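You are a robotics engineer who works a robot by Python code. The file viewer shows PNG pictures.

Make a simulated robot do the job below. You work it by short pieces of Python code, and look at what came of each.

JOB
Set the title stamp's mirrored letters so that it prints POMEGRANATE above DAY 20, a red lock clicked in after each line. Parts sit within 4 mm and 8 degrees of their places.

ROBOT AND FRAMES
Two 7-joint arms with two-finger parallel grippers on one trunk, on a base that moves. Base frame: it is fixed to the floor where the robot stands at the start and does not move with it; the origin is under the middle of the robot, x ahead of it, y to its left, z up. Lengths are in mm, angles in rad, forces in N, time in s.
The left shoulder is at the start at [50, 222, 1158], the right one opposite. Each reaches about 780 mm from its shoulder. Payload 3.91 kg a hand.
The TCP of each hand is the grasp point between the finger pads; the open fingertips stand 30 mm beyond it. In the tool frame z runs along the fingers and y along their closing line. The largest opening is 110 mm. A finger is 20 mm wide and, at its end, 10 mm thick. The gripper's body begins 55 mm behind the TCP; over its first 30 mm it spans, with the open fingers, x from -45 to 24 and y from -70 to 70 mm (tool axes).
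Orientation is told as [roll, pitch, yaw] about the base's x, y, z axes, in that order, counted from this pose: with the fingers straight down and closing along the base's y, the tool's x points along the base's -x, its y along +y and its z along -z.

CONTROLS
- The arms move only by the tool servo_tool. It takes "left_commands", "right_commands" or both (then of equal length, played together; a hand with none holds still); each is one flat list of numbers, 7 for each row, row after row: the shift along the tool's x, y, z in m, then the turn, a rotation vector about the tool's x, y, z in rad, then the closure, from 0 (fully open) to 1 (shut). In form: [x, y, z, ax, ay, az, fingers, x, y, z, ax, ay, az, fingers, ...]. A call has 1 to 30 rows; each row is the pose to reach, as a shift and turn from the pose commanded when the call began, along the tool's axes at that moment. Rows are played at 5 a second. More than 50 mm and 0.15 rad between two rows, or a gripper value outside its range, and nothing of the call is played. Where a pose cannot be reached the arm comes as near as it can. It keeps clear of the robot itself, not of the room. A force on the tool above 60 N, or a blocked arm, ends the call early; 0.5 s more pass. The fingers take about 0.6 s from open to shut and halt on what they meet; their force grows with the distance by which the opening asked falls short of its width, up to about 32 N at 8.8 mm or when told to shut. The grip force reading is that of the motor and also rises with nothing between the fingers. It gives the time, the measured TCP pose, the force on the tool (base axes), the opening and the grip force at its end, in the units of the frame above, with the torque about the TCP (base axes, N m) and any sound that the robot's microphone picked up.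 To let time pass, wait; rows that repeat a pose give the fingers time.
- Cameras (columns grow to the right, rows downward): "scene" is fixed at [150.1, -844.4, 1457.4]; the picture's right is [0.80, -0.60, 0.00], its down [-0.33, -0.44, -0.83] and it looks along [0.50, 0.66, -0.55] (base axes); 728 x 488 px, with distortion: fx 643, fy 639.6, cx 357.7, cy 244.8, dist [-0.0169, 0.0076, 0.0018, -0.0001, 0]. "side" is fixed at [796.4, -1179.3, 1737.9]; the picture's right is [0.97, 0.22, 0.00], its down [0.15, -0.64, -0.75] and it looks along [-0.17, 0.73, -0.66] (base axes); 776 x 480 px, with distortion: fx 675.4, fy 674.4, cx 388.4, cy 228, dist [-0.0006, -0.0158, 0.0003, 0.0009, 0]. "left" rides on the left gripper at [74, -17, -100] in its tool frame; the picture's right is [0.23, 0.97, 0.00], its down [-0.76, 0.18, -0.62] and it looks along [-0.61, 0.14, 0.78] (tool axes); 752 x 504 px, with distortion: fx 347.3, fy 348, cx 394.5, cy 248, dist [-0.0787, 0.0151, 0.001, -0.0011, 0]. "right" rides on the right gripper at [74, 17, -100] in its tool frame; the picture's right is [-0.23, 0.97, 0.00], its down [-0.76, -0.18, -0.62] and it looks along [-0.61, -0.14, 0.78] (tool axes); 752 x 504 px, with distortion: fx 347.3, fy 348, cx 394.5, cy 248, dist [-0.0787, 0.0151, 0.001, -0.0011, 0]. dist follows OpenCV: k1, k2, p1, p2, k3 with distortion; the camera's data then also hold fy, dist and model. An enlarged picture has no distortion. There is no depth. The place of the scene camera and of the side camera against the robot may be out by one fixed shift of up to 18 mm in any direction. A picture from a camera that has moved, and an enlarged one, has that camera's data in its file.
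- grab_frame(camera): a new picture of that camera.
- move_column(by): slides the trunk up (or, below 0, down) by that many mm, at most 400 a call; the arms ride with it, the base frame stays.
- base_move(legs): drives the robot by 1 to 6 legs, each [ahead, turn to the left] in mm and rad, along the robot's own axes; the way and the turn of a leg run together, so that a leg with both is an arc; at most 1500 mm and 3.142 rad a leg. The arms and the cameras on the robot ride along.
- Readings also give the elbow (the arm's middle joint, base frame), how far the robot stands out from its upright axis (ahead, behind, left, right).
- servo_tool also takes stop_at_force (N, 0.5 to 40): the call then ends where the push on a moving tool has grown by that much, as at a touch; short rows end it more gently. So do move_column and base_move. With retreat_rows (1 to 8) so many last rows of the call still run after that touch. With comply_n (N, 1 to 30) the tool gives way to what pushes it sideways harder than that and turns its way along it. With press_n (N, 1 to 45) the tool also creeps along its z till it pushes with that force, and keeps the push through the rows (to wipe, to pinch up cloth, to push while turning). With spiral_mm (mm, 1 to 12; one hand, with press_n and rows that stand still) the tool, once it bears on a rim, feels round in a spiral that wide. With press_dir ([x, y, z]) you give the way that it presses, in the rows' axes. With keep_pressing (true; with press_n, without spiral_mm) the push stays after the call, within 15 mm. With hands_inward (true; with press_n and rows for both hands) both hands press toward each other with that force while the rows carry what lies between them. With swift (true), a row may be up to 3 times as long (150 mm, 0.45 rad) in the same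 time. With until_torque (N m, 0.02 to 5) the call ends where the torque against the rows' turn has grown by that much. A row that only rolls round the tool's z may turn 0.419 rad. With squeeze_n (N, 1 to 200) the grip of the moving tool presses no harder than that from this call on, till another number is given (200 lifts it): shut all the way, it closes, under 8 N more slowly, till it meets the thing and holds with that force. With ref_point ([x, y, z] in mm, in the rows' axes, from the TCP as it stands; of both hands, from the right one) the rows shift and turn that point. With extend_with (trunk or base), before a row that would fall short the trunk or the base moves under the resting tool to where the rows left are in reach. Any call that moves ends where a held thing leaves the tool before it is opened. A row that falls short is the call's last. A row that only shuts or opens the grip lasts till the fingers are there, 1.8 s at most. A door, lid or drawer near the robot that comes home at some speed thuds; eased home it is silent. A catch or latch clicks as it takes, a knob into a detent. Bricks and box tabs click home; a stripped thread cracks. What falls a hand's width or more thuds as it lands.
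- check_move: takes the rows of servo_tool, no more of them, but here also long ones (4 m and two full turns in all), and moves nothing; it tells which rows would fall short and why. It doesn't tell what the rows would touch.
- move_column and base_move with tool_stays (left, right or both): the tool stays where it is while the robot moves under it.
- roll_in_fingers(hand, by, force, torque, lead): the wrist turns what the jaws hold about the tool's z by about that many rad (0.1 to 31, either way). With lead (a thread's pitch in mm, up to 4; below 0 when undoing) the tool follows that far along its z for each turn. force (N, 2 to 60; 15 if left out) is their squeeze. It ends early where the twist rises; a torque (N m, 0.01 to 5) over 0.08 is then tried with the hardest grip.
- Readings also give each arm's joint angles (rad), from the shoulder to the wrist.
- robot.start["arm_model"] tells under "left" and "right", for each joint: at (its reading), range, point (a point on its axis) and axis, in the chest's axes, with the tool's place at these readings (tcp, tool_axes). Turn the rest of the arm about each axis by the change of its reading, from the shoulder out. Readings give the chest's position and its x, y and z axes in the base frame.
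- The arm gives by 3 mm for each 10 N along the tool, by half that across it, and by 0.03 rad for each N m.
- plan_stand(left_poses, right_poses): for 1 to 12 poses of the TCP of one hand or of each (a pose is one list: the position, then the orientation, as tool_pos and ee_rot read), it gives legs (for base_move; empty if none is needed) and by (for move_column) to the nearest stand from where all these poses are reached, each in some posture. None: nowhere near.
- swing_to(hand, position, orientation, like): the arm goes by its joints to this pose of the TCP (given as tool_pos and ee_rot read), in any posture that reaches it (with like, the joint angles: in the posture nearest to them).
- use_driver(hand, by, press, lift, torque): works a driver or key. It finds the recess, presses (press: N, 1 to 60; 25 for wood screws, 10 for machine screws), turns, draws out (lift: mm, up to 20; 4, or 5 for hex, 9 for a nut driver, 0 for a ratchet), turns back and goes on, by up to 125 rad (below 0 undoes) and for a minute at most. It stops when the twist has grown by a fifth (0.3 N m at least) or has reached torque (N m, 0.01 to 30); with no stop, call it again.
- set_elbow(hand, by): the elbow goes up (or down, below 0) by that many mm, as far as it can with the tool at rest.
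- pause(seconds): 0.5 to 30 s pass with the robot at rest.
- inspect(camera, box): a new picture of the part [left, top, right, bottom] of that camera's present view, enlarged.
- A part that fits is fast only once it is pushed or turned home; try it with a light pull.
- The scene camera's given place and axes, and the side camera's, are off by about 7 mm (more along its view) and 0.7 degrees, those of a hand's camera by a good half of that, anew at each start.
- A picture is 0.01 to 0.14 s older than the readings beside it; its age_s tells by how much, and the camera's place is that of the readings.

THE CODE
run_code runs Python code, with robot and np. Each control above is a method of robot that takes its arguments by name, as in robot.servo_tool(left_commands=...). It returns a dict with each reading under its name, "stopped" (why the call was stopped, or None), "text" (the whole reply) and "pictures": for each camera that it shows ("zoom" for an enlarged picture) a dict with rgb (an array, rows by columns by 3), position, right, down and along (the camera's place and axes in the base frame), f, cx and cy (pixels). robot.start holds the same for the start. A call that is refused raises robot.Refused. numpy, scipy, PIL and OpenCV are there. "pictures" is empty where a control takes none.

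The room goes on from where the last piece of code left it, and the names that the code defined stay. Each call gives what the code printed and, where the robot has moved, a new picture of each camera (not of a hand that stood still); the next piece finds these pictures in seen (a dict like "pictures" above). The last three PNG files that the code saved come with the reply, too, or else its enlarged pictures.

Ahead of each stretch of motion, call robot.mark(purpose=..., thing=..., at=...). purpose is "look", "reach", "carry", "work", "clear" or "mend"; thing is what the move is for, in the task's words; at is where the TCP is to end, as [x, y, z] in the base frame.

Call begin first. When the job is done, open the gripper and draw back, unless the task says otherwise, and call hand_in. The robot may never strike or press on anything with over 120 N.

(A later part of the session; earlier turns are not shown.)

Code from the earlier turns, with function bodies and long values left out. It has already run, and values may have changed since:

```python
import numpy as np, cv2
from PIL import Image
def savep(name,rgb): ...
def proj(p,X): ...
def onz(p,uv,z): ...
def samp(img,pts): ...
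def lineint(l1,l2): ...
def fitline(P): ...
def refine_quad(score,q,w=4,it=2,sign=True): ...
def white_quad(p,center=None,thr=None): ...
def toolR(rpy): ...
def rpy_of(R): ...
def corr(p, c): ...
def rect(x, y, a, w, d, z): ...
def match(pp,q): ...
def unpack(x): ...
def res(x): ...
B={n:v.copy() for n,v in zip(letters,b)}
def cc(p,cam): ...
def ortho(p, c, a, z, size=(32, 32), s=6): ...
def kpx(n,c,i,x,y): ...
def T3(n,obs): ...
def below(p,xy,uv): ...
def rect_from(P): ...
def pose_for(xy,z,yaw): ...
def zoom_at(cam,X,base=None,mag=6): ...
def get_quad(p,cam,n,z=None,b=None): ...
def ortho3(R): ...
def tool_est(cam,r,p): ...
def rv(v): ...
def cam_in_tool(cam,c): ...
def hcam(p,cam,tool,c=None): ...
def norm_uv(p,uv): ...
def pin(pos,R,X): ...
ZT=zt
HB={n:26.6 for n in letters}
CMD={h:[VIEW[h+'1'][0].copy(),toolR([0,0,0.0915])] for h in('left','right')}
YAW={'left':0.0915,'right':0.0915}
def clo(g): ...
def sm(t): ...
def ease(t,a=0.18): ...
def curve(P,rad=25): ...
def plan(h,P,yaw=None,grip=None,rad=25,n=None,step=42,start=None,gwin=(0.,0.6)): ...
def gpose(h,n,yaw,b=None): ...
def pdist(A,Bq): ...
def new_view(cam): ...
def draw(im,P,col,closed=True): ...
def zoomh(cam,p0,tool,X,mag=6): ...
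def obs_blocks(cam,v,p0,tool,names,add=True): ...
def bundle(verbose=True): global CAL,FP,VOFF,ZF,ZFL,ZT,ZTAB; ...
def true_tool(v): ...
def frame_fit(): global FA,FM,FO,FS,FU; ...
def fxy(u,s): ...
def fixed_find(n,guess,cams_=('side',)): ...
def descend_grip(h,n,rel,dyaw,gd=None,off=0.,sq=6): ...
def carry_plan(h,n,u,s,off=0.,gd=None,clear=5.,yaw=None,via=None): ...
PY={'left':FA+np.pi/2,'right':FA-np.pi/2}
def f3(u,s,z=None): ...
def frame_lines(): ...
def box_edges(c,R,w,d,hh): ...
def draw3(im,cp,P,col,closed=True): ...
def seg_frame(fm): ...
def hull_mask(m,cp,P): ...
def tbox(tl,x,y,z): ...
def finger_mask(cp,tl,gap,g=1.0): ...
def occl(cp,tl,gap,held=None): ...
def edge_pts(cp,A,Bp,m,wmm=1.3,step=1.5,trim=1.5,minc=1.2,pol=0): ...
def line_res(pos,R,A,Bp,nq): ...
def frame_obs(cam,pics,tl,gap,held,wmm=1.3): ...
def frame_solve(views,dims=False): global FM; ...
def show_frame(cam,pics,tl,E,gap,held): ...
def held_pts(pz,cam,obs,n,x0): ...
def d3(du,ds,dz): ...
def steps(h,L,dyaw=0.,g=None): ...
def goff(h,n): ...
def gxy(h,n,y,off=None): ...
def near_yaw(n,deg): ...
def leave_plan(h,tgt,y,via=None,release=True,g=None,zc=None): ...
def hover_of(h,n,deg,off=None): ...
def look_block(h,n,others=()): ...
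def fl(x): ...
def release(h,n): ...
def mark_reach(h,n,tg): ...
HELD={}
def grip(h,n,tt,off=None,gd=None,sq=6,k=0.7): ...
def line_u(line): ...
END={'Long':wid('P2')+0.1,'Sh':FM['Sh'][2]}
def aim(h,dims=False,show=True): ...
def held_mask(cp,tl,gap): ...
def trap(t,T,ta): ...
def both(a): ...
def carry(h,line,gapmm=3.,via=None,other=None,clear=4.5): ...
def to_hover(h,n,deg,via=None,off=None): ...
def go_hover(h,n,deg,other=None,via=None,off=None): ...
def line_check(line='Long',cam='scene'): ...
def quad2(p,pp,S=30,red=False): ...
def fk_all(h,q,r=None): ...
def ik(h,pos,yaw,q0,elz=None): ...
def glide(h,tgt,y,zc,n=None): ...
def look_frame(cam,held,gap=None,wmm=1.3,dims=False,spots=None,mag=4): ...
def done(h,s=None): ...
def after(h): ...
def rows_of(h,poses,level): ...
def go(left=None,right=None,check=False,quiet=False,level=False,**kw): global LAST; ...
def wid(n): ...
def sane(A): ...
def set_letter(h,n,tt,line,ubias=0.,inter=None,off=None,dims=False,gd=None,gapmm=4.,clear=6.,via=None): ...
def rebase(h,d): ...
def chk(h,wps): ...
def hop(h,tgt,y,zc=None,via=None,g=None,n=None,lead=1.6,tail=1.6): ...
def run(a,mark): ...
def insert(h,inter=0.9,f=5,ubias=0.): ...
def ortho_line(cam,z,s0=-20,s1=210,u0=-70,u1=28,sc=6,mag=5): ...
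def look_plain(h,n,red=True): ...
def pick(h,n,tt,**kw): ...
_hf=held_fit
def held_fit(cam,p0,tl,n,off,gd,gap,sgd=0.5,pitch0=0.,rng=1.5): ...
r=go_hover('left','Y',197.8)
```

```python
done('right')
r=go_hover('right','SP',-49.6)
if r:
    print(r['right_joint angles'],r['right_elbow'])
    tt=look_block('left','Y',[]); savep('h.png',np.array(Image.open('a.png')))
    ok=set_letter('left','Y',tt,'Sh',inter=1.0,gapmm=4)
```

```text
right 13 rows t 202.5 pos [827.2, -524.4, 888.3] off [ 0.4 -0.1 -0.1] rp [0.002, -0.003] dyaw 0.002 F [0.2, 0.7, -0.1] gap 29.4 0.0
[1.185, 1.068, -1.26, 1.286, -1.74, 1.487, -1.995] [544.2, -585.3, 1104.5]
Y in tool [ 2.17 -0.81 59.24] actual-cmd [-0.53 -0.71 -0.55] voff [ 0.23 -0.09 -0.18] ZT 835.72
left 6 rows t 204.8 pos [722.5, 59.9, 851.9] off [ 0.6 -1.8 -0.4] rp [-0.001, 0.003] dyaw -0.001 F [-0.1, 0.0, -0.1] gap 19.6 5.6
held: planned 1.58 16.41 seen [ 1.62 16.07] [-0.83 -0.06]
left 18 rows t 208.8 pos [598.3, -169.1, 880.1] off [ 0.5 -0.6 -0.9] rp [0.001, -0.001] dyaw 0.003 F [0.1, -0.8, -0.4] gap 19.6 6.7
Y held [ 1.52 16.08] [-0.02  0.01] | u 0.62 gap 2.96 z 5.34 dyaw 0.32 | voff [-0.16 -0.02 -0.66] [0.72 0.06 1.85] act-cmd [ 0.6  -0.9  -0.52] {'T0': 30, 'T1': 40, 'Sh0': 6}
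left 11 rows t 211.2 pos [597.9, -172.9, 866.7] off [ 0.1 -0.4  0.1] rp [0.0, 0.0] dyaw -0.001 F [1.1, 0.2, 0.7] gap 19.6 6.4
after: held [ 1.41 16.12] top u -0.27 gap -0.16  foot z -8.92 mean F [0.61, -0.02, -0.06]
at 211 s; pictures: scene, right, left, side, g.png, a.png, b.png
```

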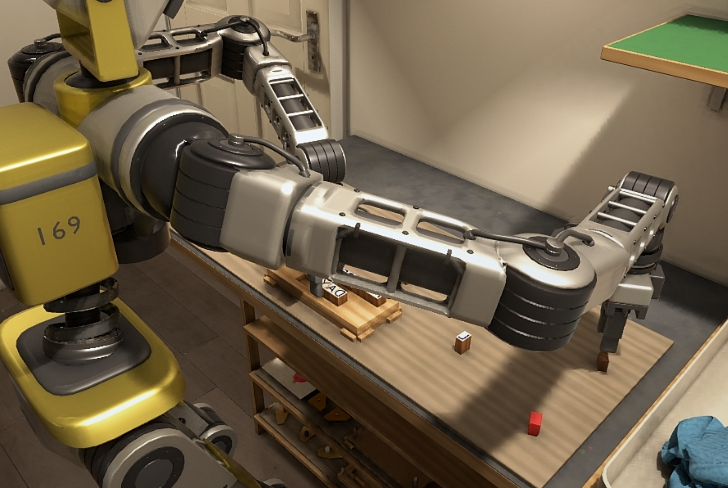

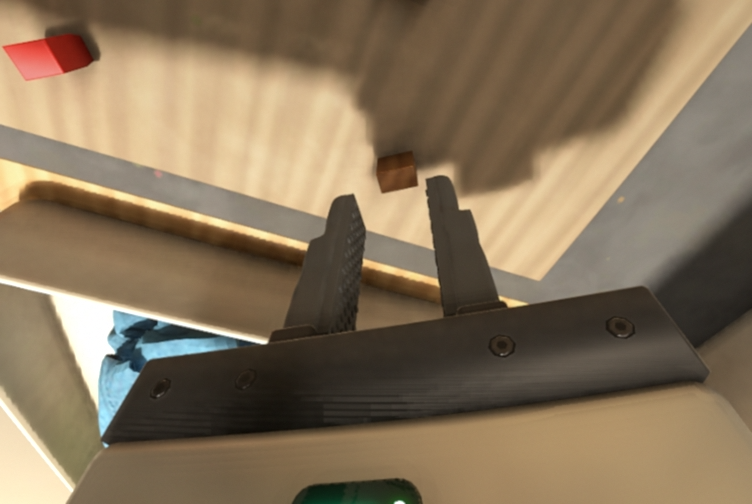

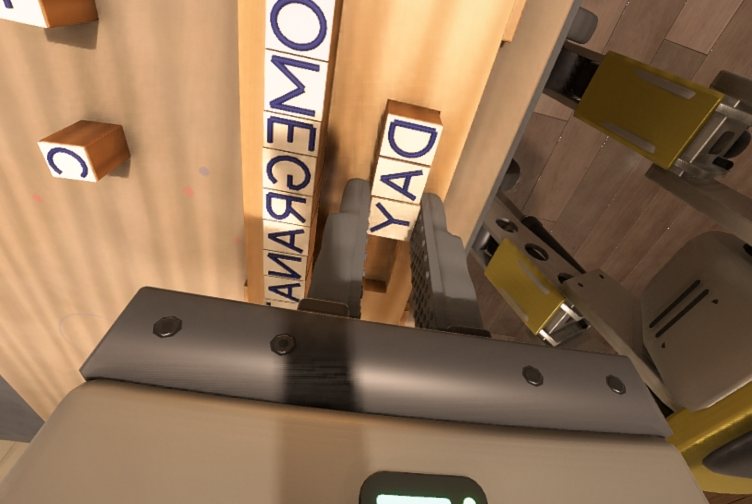

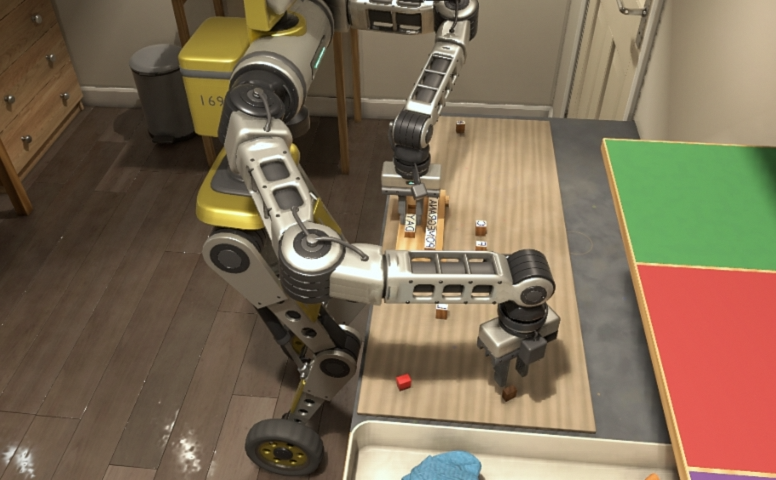

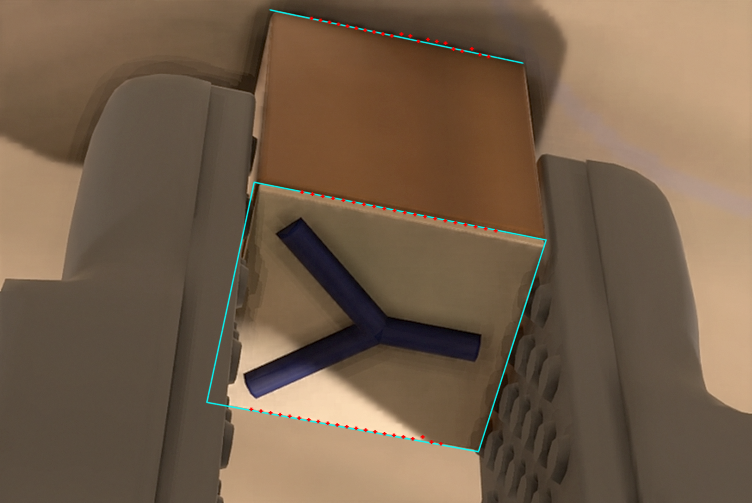

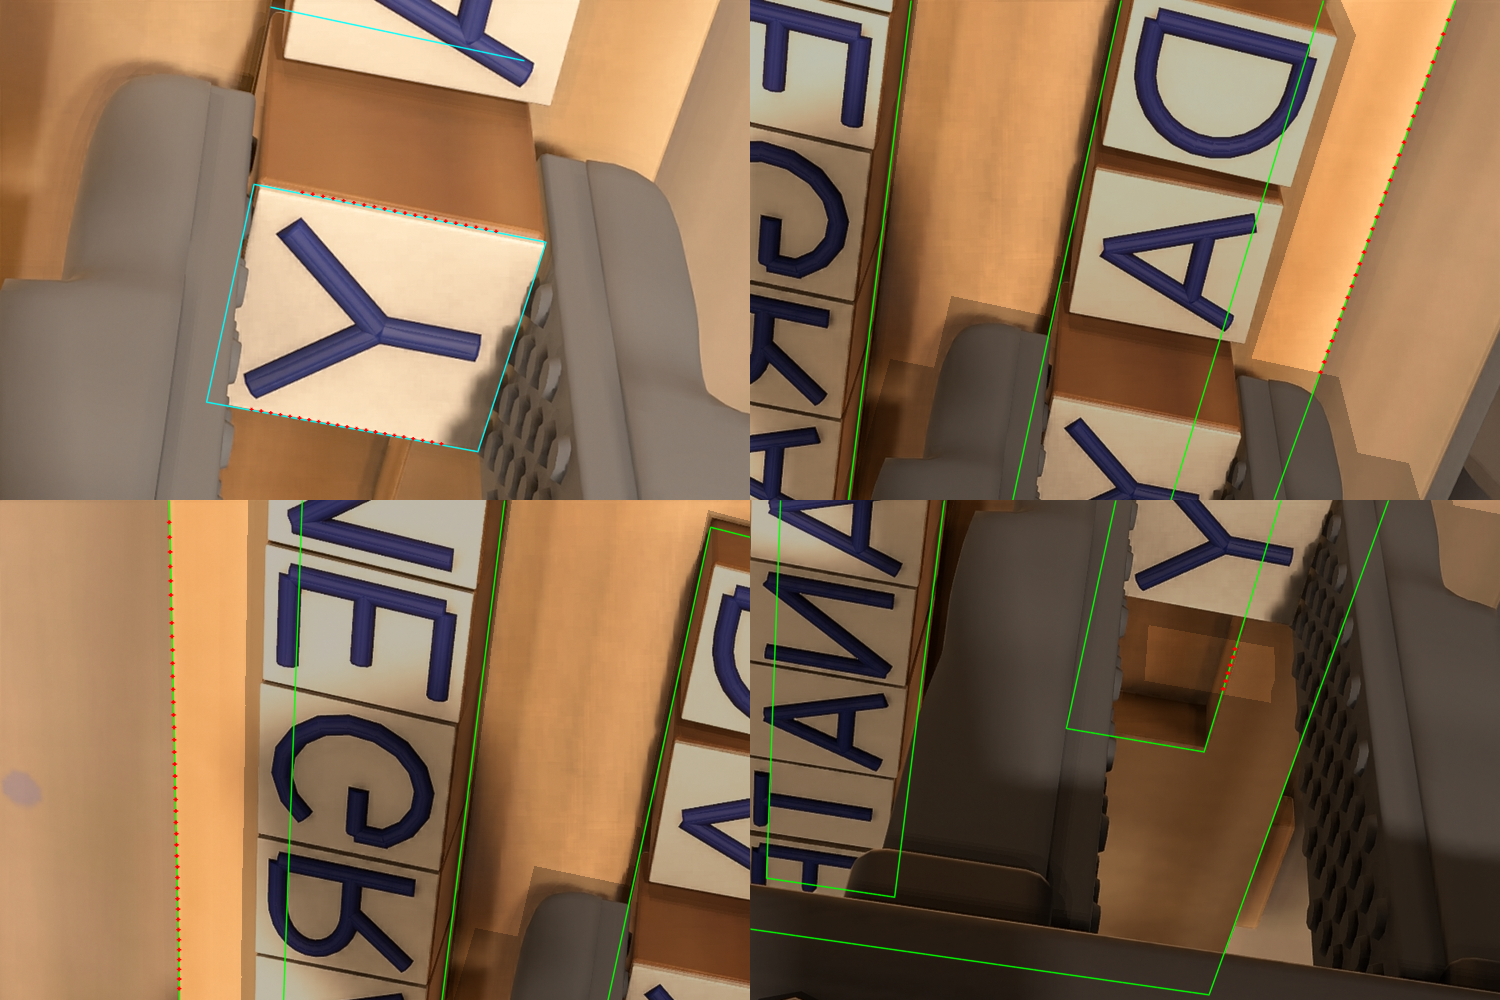

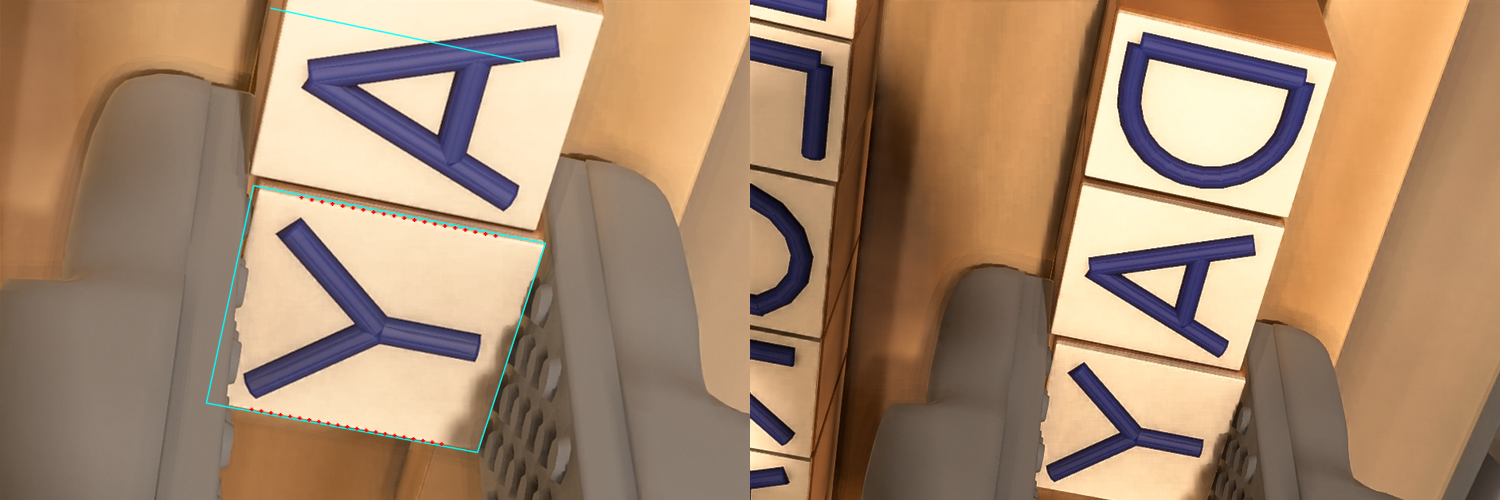

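```python
done('left')
r=go_hover('left','Z0',109.5)
if r:
    v,p0,tool=new_view('right'); z=ZT-26.6+HB['SP']
    p=zoomh('right',p0,tool,[*B['SP'][:2],z]); cp=hcam(p,'right',tool); im=(255*(p['rgb']/255.)**0.6).astype(np.uint8); raw=im.copy()
    draw(im,proj(cp,rect(*B['SP'],z)),(0,255,0)); draw(im,proj(cp,rect(*B['SP'],z-HB['SP'])),(0,255,255)); savep('h.png',np.hstack([raw,im])); print(tool[0]-CMD['right'][0])
```

```text
left 13 rows t 214.9 pos [640.9, 218.8, 894.0] off [-0.9 -0.4 -1.4] rp [-0.002, 0.002] dyaw 0.002 F [-0.1, -0.3, -0.2] gap 29.4 0.0
[-0.28 -0.98 -0.  ]
at 215 s; pictures: scene, left, side, h.png
```

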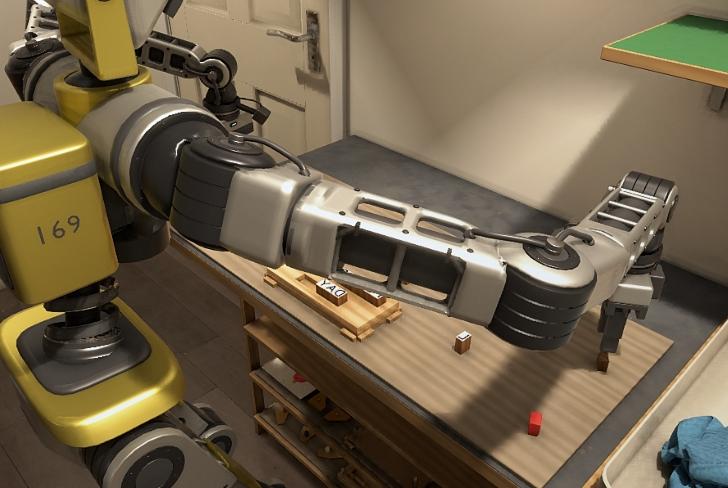

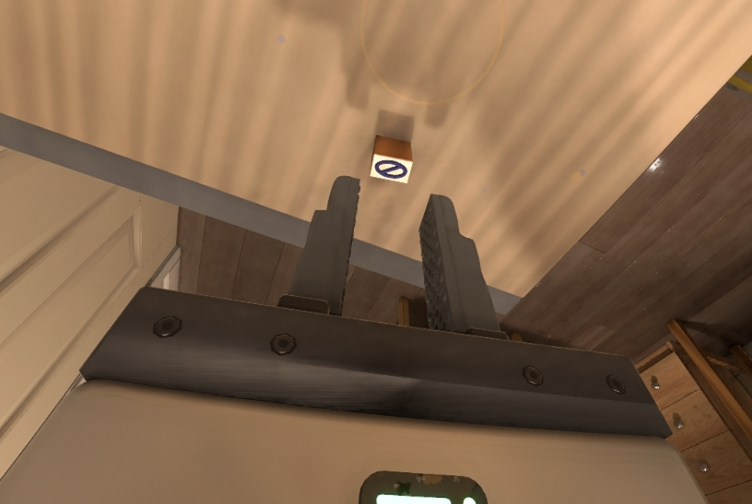

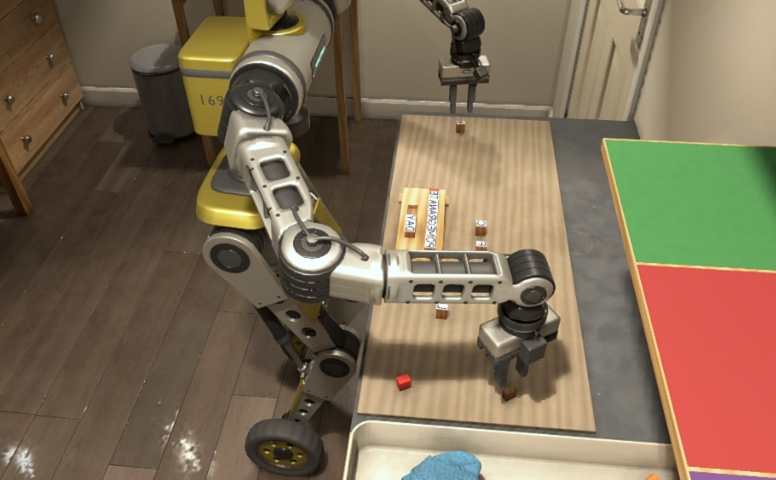

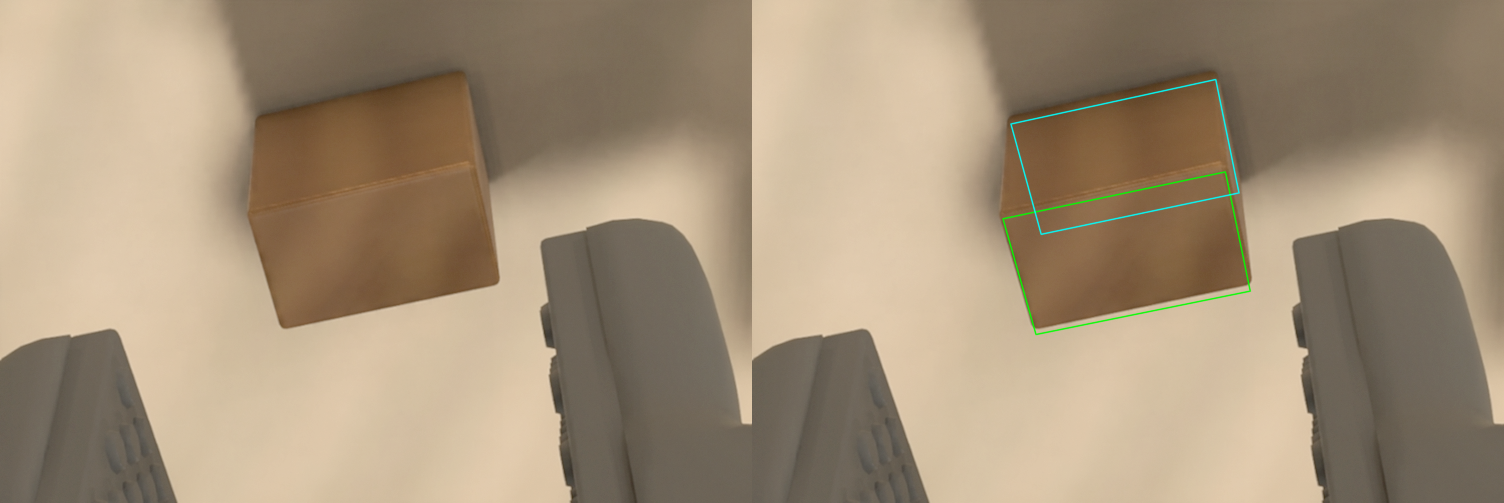

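```python
b_=rect_from(onz(cp,[(247,213),(475,160),(501,284),(282,329)],z)); print(b_,np.degrees(b_[2]),B['SP'])
B['SP']=np.array([*b_[:2],B['SP'][2],round(b_[3],1),19.8]); HB['SP']=19.5
ok=set_letter('right','SP',tool,'Sh',inter=1.2,gapmm=4.5,gd=22.3,off=-4.6)
```

```text
[ 829.62 -527.41    0.72   11.84   19.95] 41.1118387309479 [ 829.93 -528.01    0.71   11.63   19.48]
right 6 rows t 217.7 pos [828.1, -524.1, 850.8] off [ 1.3 -0.9 -0.1] rp [0.002, -0.003] dyaw 0.002 F [0.1, -0.7, -0.6] gap 19.2 6.2
held: planned -4.60 22.74 seen [-3.22 22.85] [-0.   -0.03]
right 16 rows t 221.4 pos [595.8, -151.8, 879.5] off [ 0.2 -0.6 -1.3] rp [0.006, -0.004] dyaw 0.005 F [0.2, -0.3, -0.2] gap 19.2 6.7
SP held [-3.25 22.85] [0.41 0.02] | u -0.07 gap 3.62 z 5.65 dyaw 0.29 | voff [-0.2   0.92  0.56] [ 0.09 -1.31  0.07] act-cmd [-0.26 -0.83 -0.32] {'T0': 63, 'Sh0': 40, 'Sh1': 65, 'Sh3': 22, 'T1': 40}
right 11 rows t 223.7 pos [596.7, -155.9, 866.9] off [0.4 0.1 0.9] rp [0.006, -0.003] dyaw 0.008 F [0.4, 1.2, 1.7] gap 19.2 6.6
after: held [-3.27 22.93] top u 0.17 gap -0.19  foot z -9.95 mean F [0.36, 0.99, 1.54]
at 224 s; pictures: scene, right, side, g.png, a.png, b.png
```

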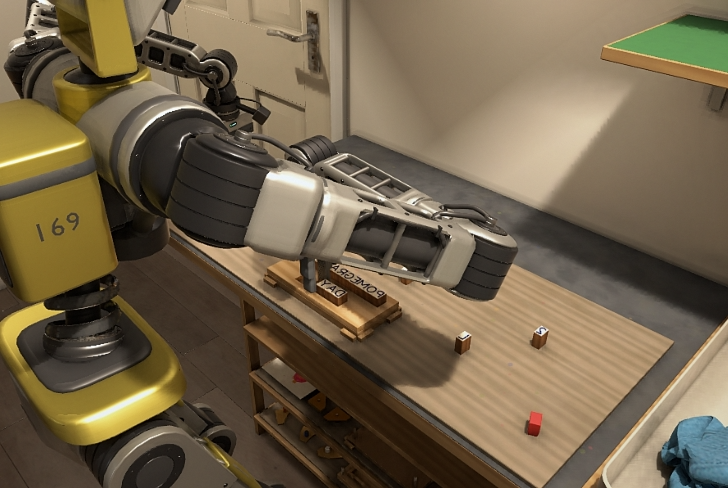

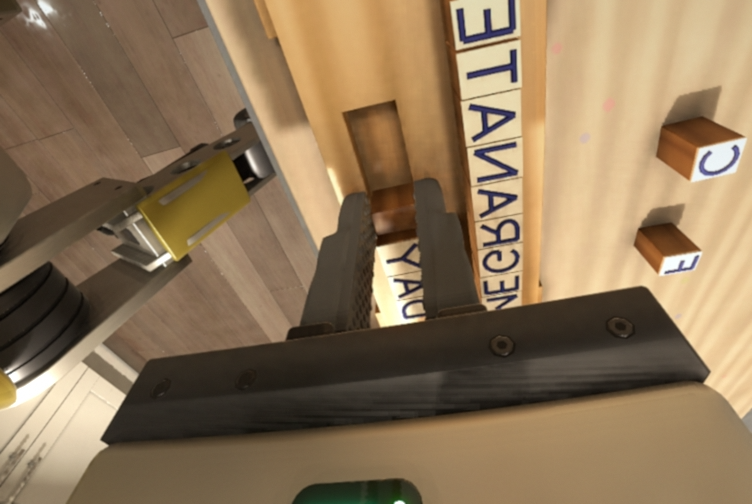

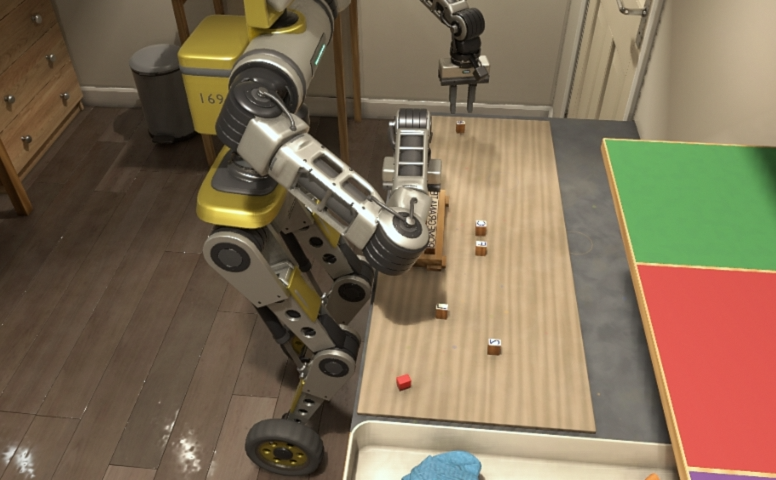

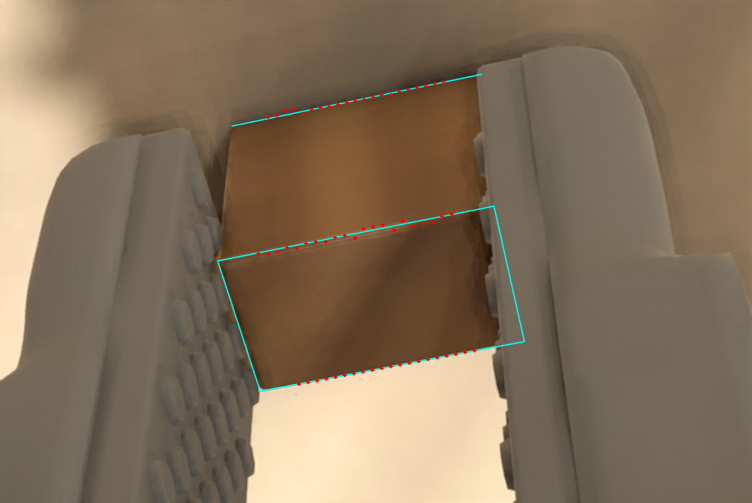

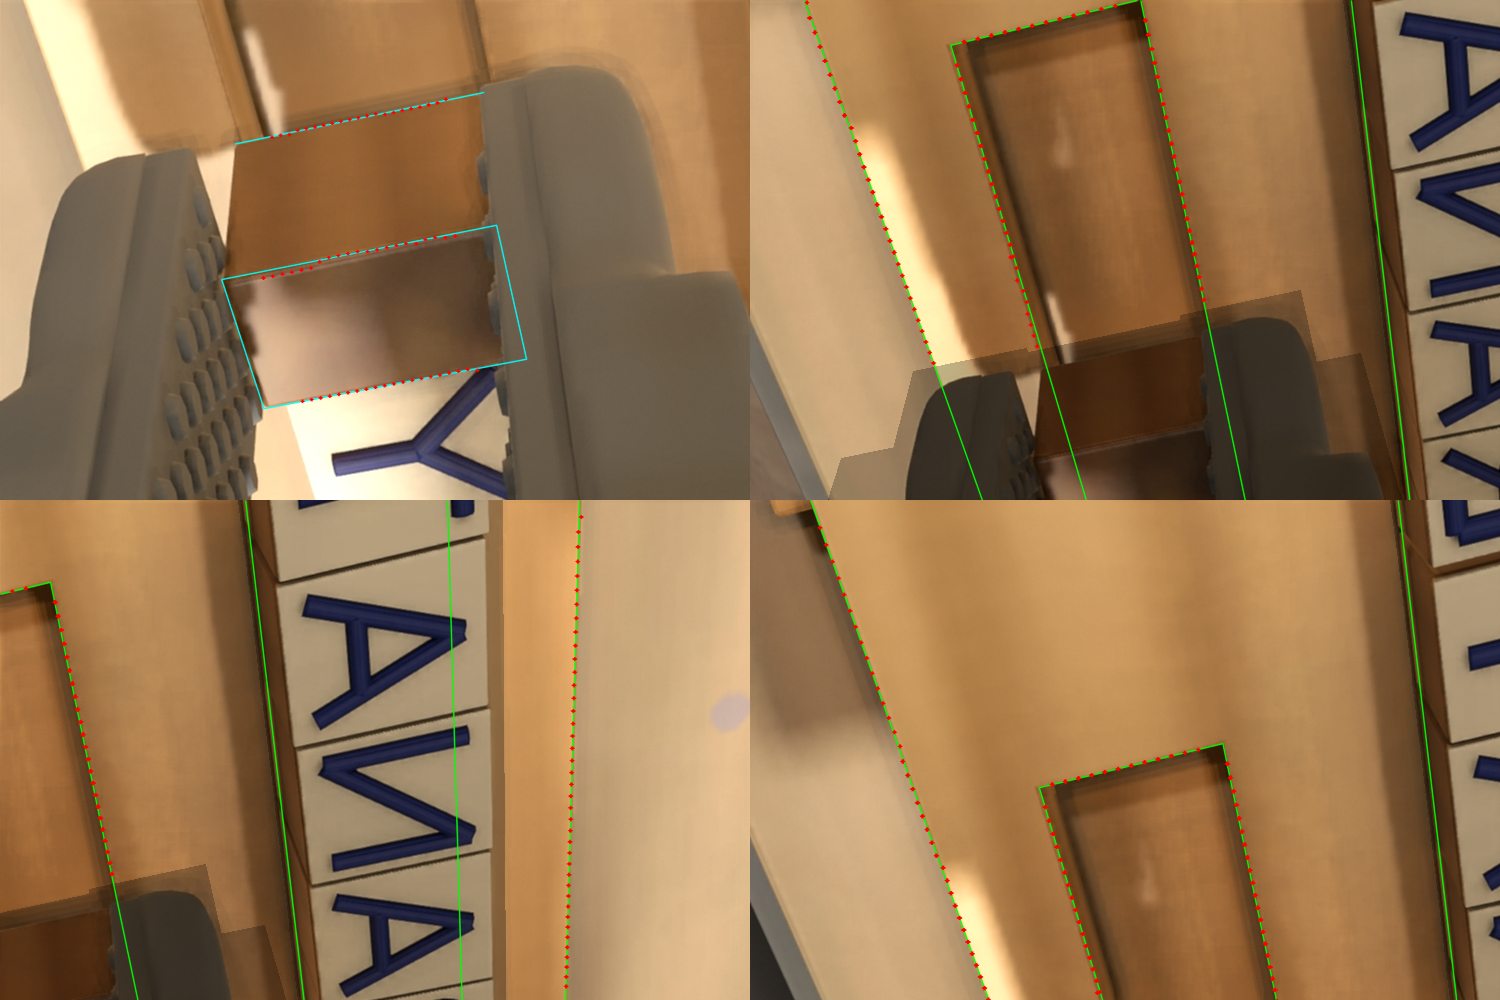

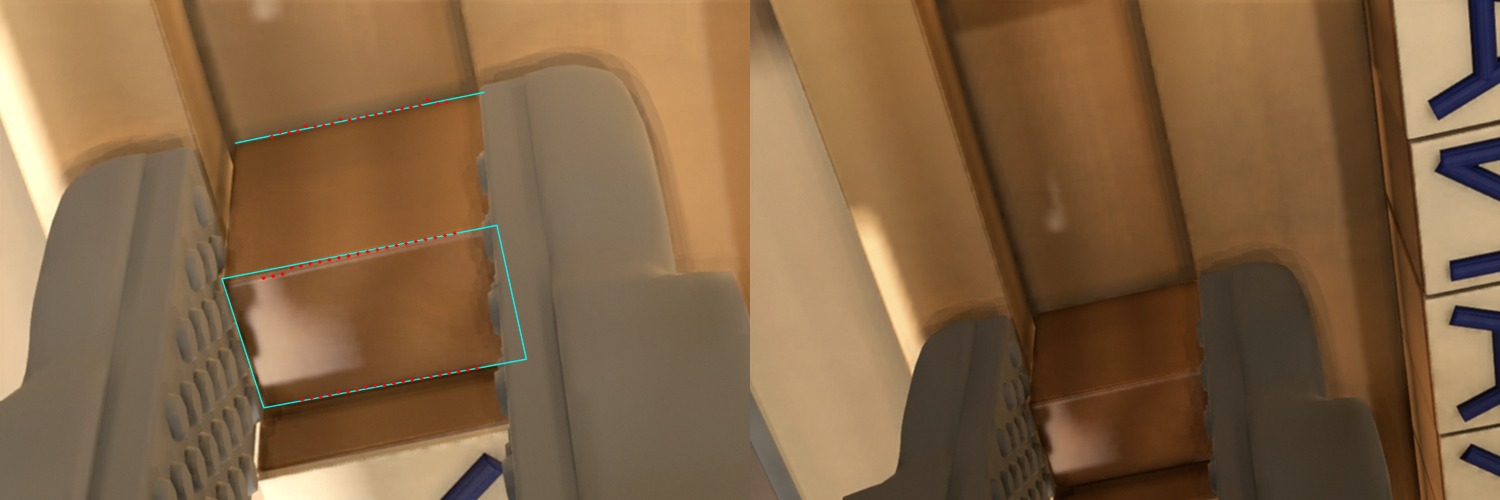

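```python
done('right')
r=go_hover('right','N2',-83)
if r:
    tt=look_block('right','N2',[]); savep('h.png',np.array(Image.open('a.png')))
    ok=set_letter('right','N2',tt,'Sh',inter=1.3,gapmm=4.5,off=-4.3)
```

```text
right 12 rows t 227.1 pos [796.8, -437.6, 895.3] off [ 1.8  0.9 -0.4] rp [0.003, 0.0] dyaw 0.004 F [0.6, 0.1, 0.5] gap 30.6 0.1
N2 in tool [-4.88 -1.6  59.51] actual-cmd [ 1.4   0.82 -0.53] voff [-0.42  0.28  0.02] ZT 835.68
right 6 rows t 230.1 pos [796.2, -438.7, 852.1] off [ 2.1  0.3 -0.1] rp [0.003, -0.001] dyaw 0.001 F [-0.1, 1.0, 0.5] gap 19.6 6.9
held: planned -4.30 16.09 seen [-1.93 15.8 ] [-0.78 -0.09]
right 14 rows t 233.3 pos [595.0, -139.3, 880.6] off [ 0.8  1.  -0.4] rp [0.0, 0.001] dyaw 0.002 F [-0.3, -0.1, 0.8] gap 19.6 7.3
N2 held [-1.92 15.77] [-0.6  -0.06] | u 1.25 gap 4.88 z 5.41 dyaw 0.06 | voff [ 0.53  0.   -0.51] [-0.25 -1.28 -1.15] act-cmd [ 1.14  0.82 -0.76] {'T0': 66, 'Sh0': 28, 'Sh1': 42, 'Sh3': 27, 'T1': 41}
right 12 rows t 235.8 pos [594.8, -144.8, 866.7] off [0.7 1.7 0.3] rp [0.002, 0.005] dyaw 0.005 F [1.3, 4.1, 0.8] gap 19.6 6.6
after: held [-1.79 15.61] top u -0.39 gap -0.17  foot z -8.42 mean F [0.79, 3.72, 0.69]
at 236 s; pictures: scene, right, side, g.png, a.png, b.png
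```

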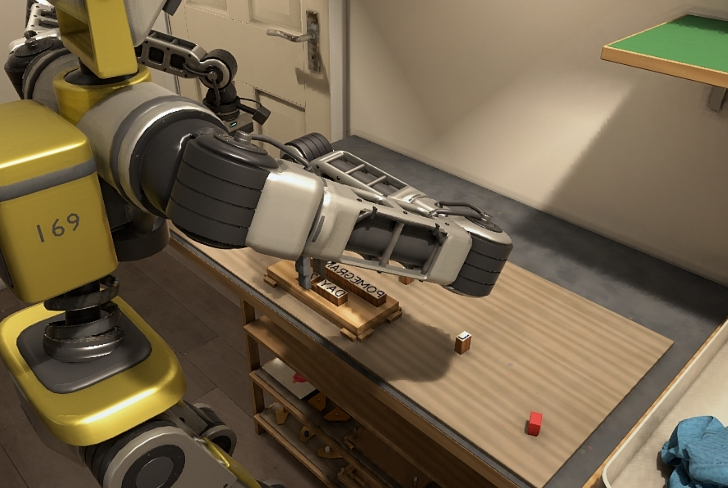

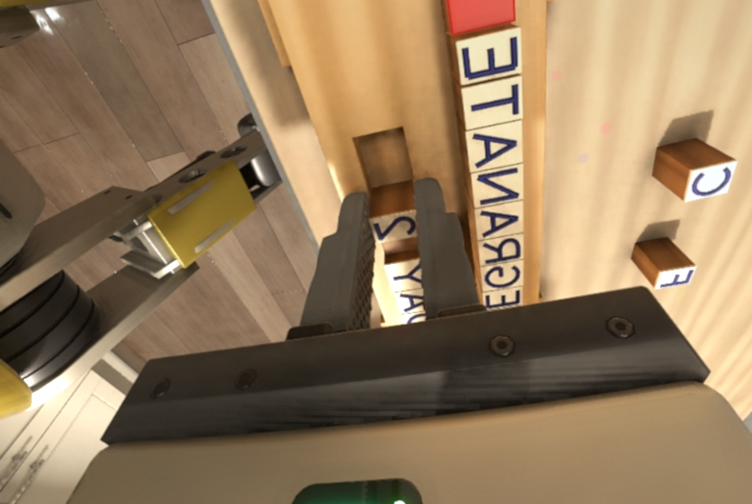

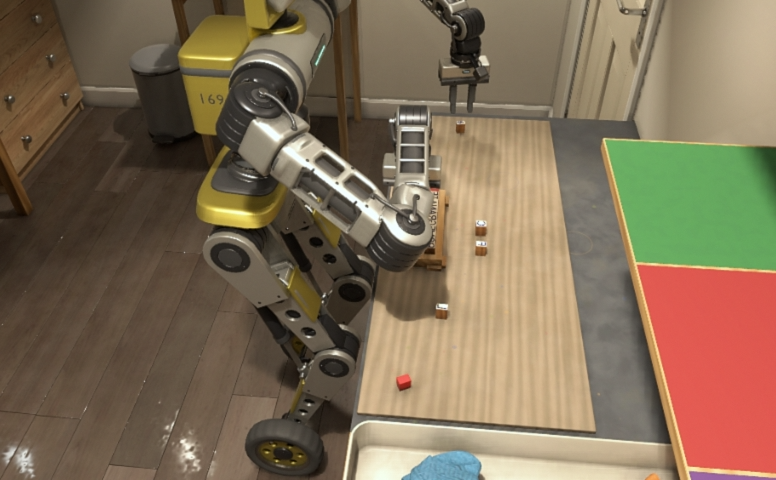

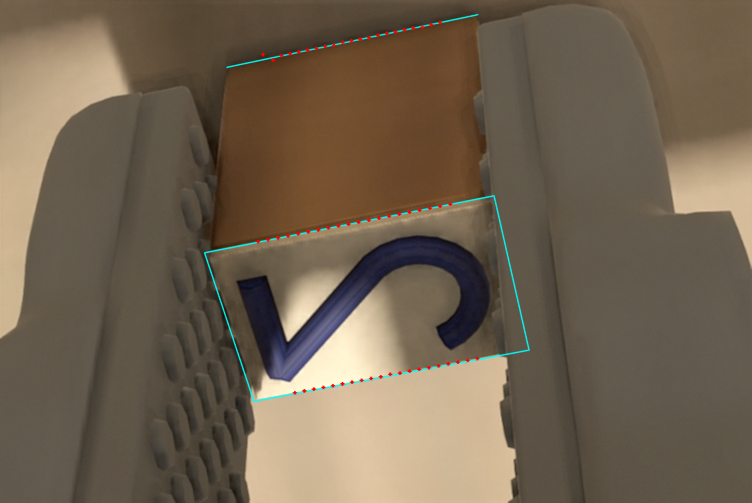

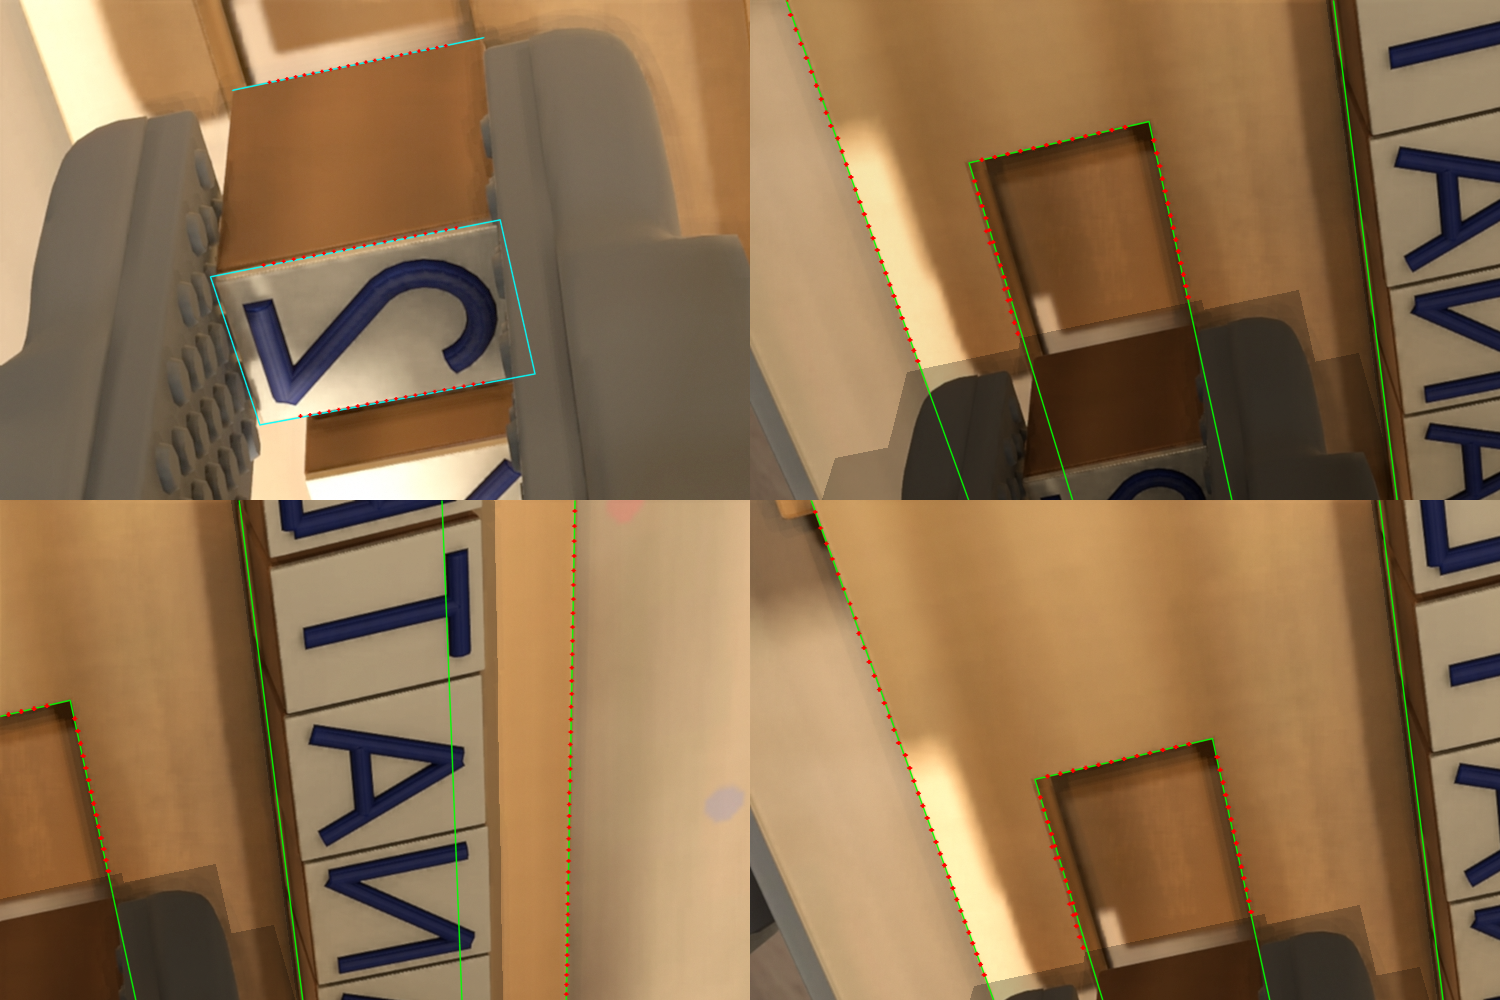

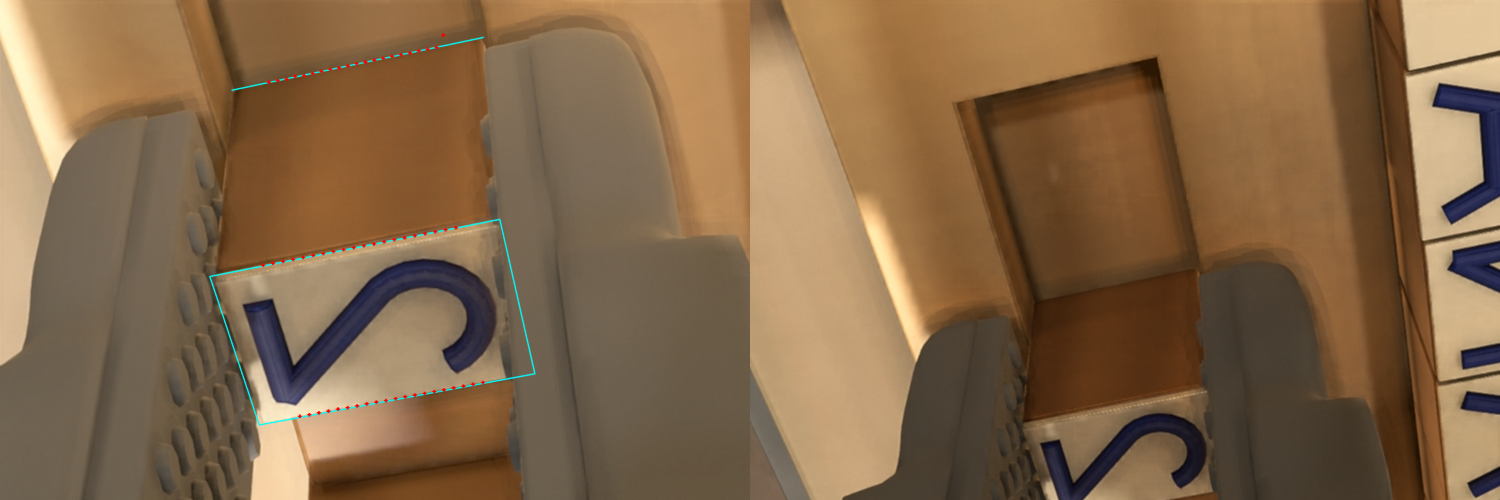

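```python
up=np.r_[CMD['right'][0][:2],905]; sl_=np.r_[fxy(line_u('Sh'),142),905]; gy=np.radians(-56); K_=B['K2'][:2]
chk('right',[(up,YAW['right']),(np.r_[K_,891],gy),(np.r_[K_,851],gy),(np.r_[K_,905],gy),(sl_,PY['right']),(sl_-[0,0,45],PY['right'])])
done('right')
r=go_hover('right','K2',-56)
if r:
    print(r['right_joint angles'],r['right_elbow'])
    tt=look_block('left','Z0',[]); savep('h.png',np.array(Image.open('a.png')))
    mark_reach('left','Z0',B['Z0'])
    if pick('left','Z0',tt,off=4.5):
        r=carry('left','Sh',gapmm=5,clear=6)
        if r: A,p0,t2=aim('left')
```

```text
10 every row is in reach
right 13 rows t 240.4 pos [660.4, -542.5, 890.4] off [ 1.2  0.8 -0.3] rp [0.001, -0.006] dyaw 0.003 F [-1.1, -0.2, 0.5] gap 30.3 0.1
[1.025, 1.635, -1.318, 1.986, -1.665, 1.286, -1.709] [402.9, -644.9, 1160.8]
Z0 in tool [ 4.11 -0.97 58.23] actual-cmd [-0.92 -0.45 -1.49] voff [ 0.6   0.11 -0.3 ] ZT 835.71
left 6 rows t 242.4 pos [642.7, 219.9, 853.7] off [0.4 0.1 0.5] rp [-0.002, 0.0] dyaw -0.001 F [-0.1, -0.2, 0.5] gap 19.5 6.3
held: planned 4.50 18.29 seen [ 3.92 18.11] [-0.01 -0.11]
left 14 rows t 245.7 pos [593.7, -127.3, 884.2] off [ 1.5 -1.8  1.3] rp [-0.003, 0.0] dyaw 0.003 F [1.0, 0.4, -0.6] gap 19.7 6.2
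Z0 held [ 3.94 18.11] [-0.01  0.28] | u 1.18 gap 3.50 z 6.64 dyaw 0.20 | voff [ 0.24  0.03 -0.17] [ 0.1  -0.02  0.78] act-cmd [ 0.93 -1.08  0.85] {'T0': 30, 'T1': 41}
at 246 s; pictures: scene, right, left, side, h.png, g.png, a.png
```

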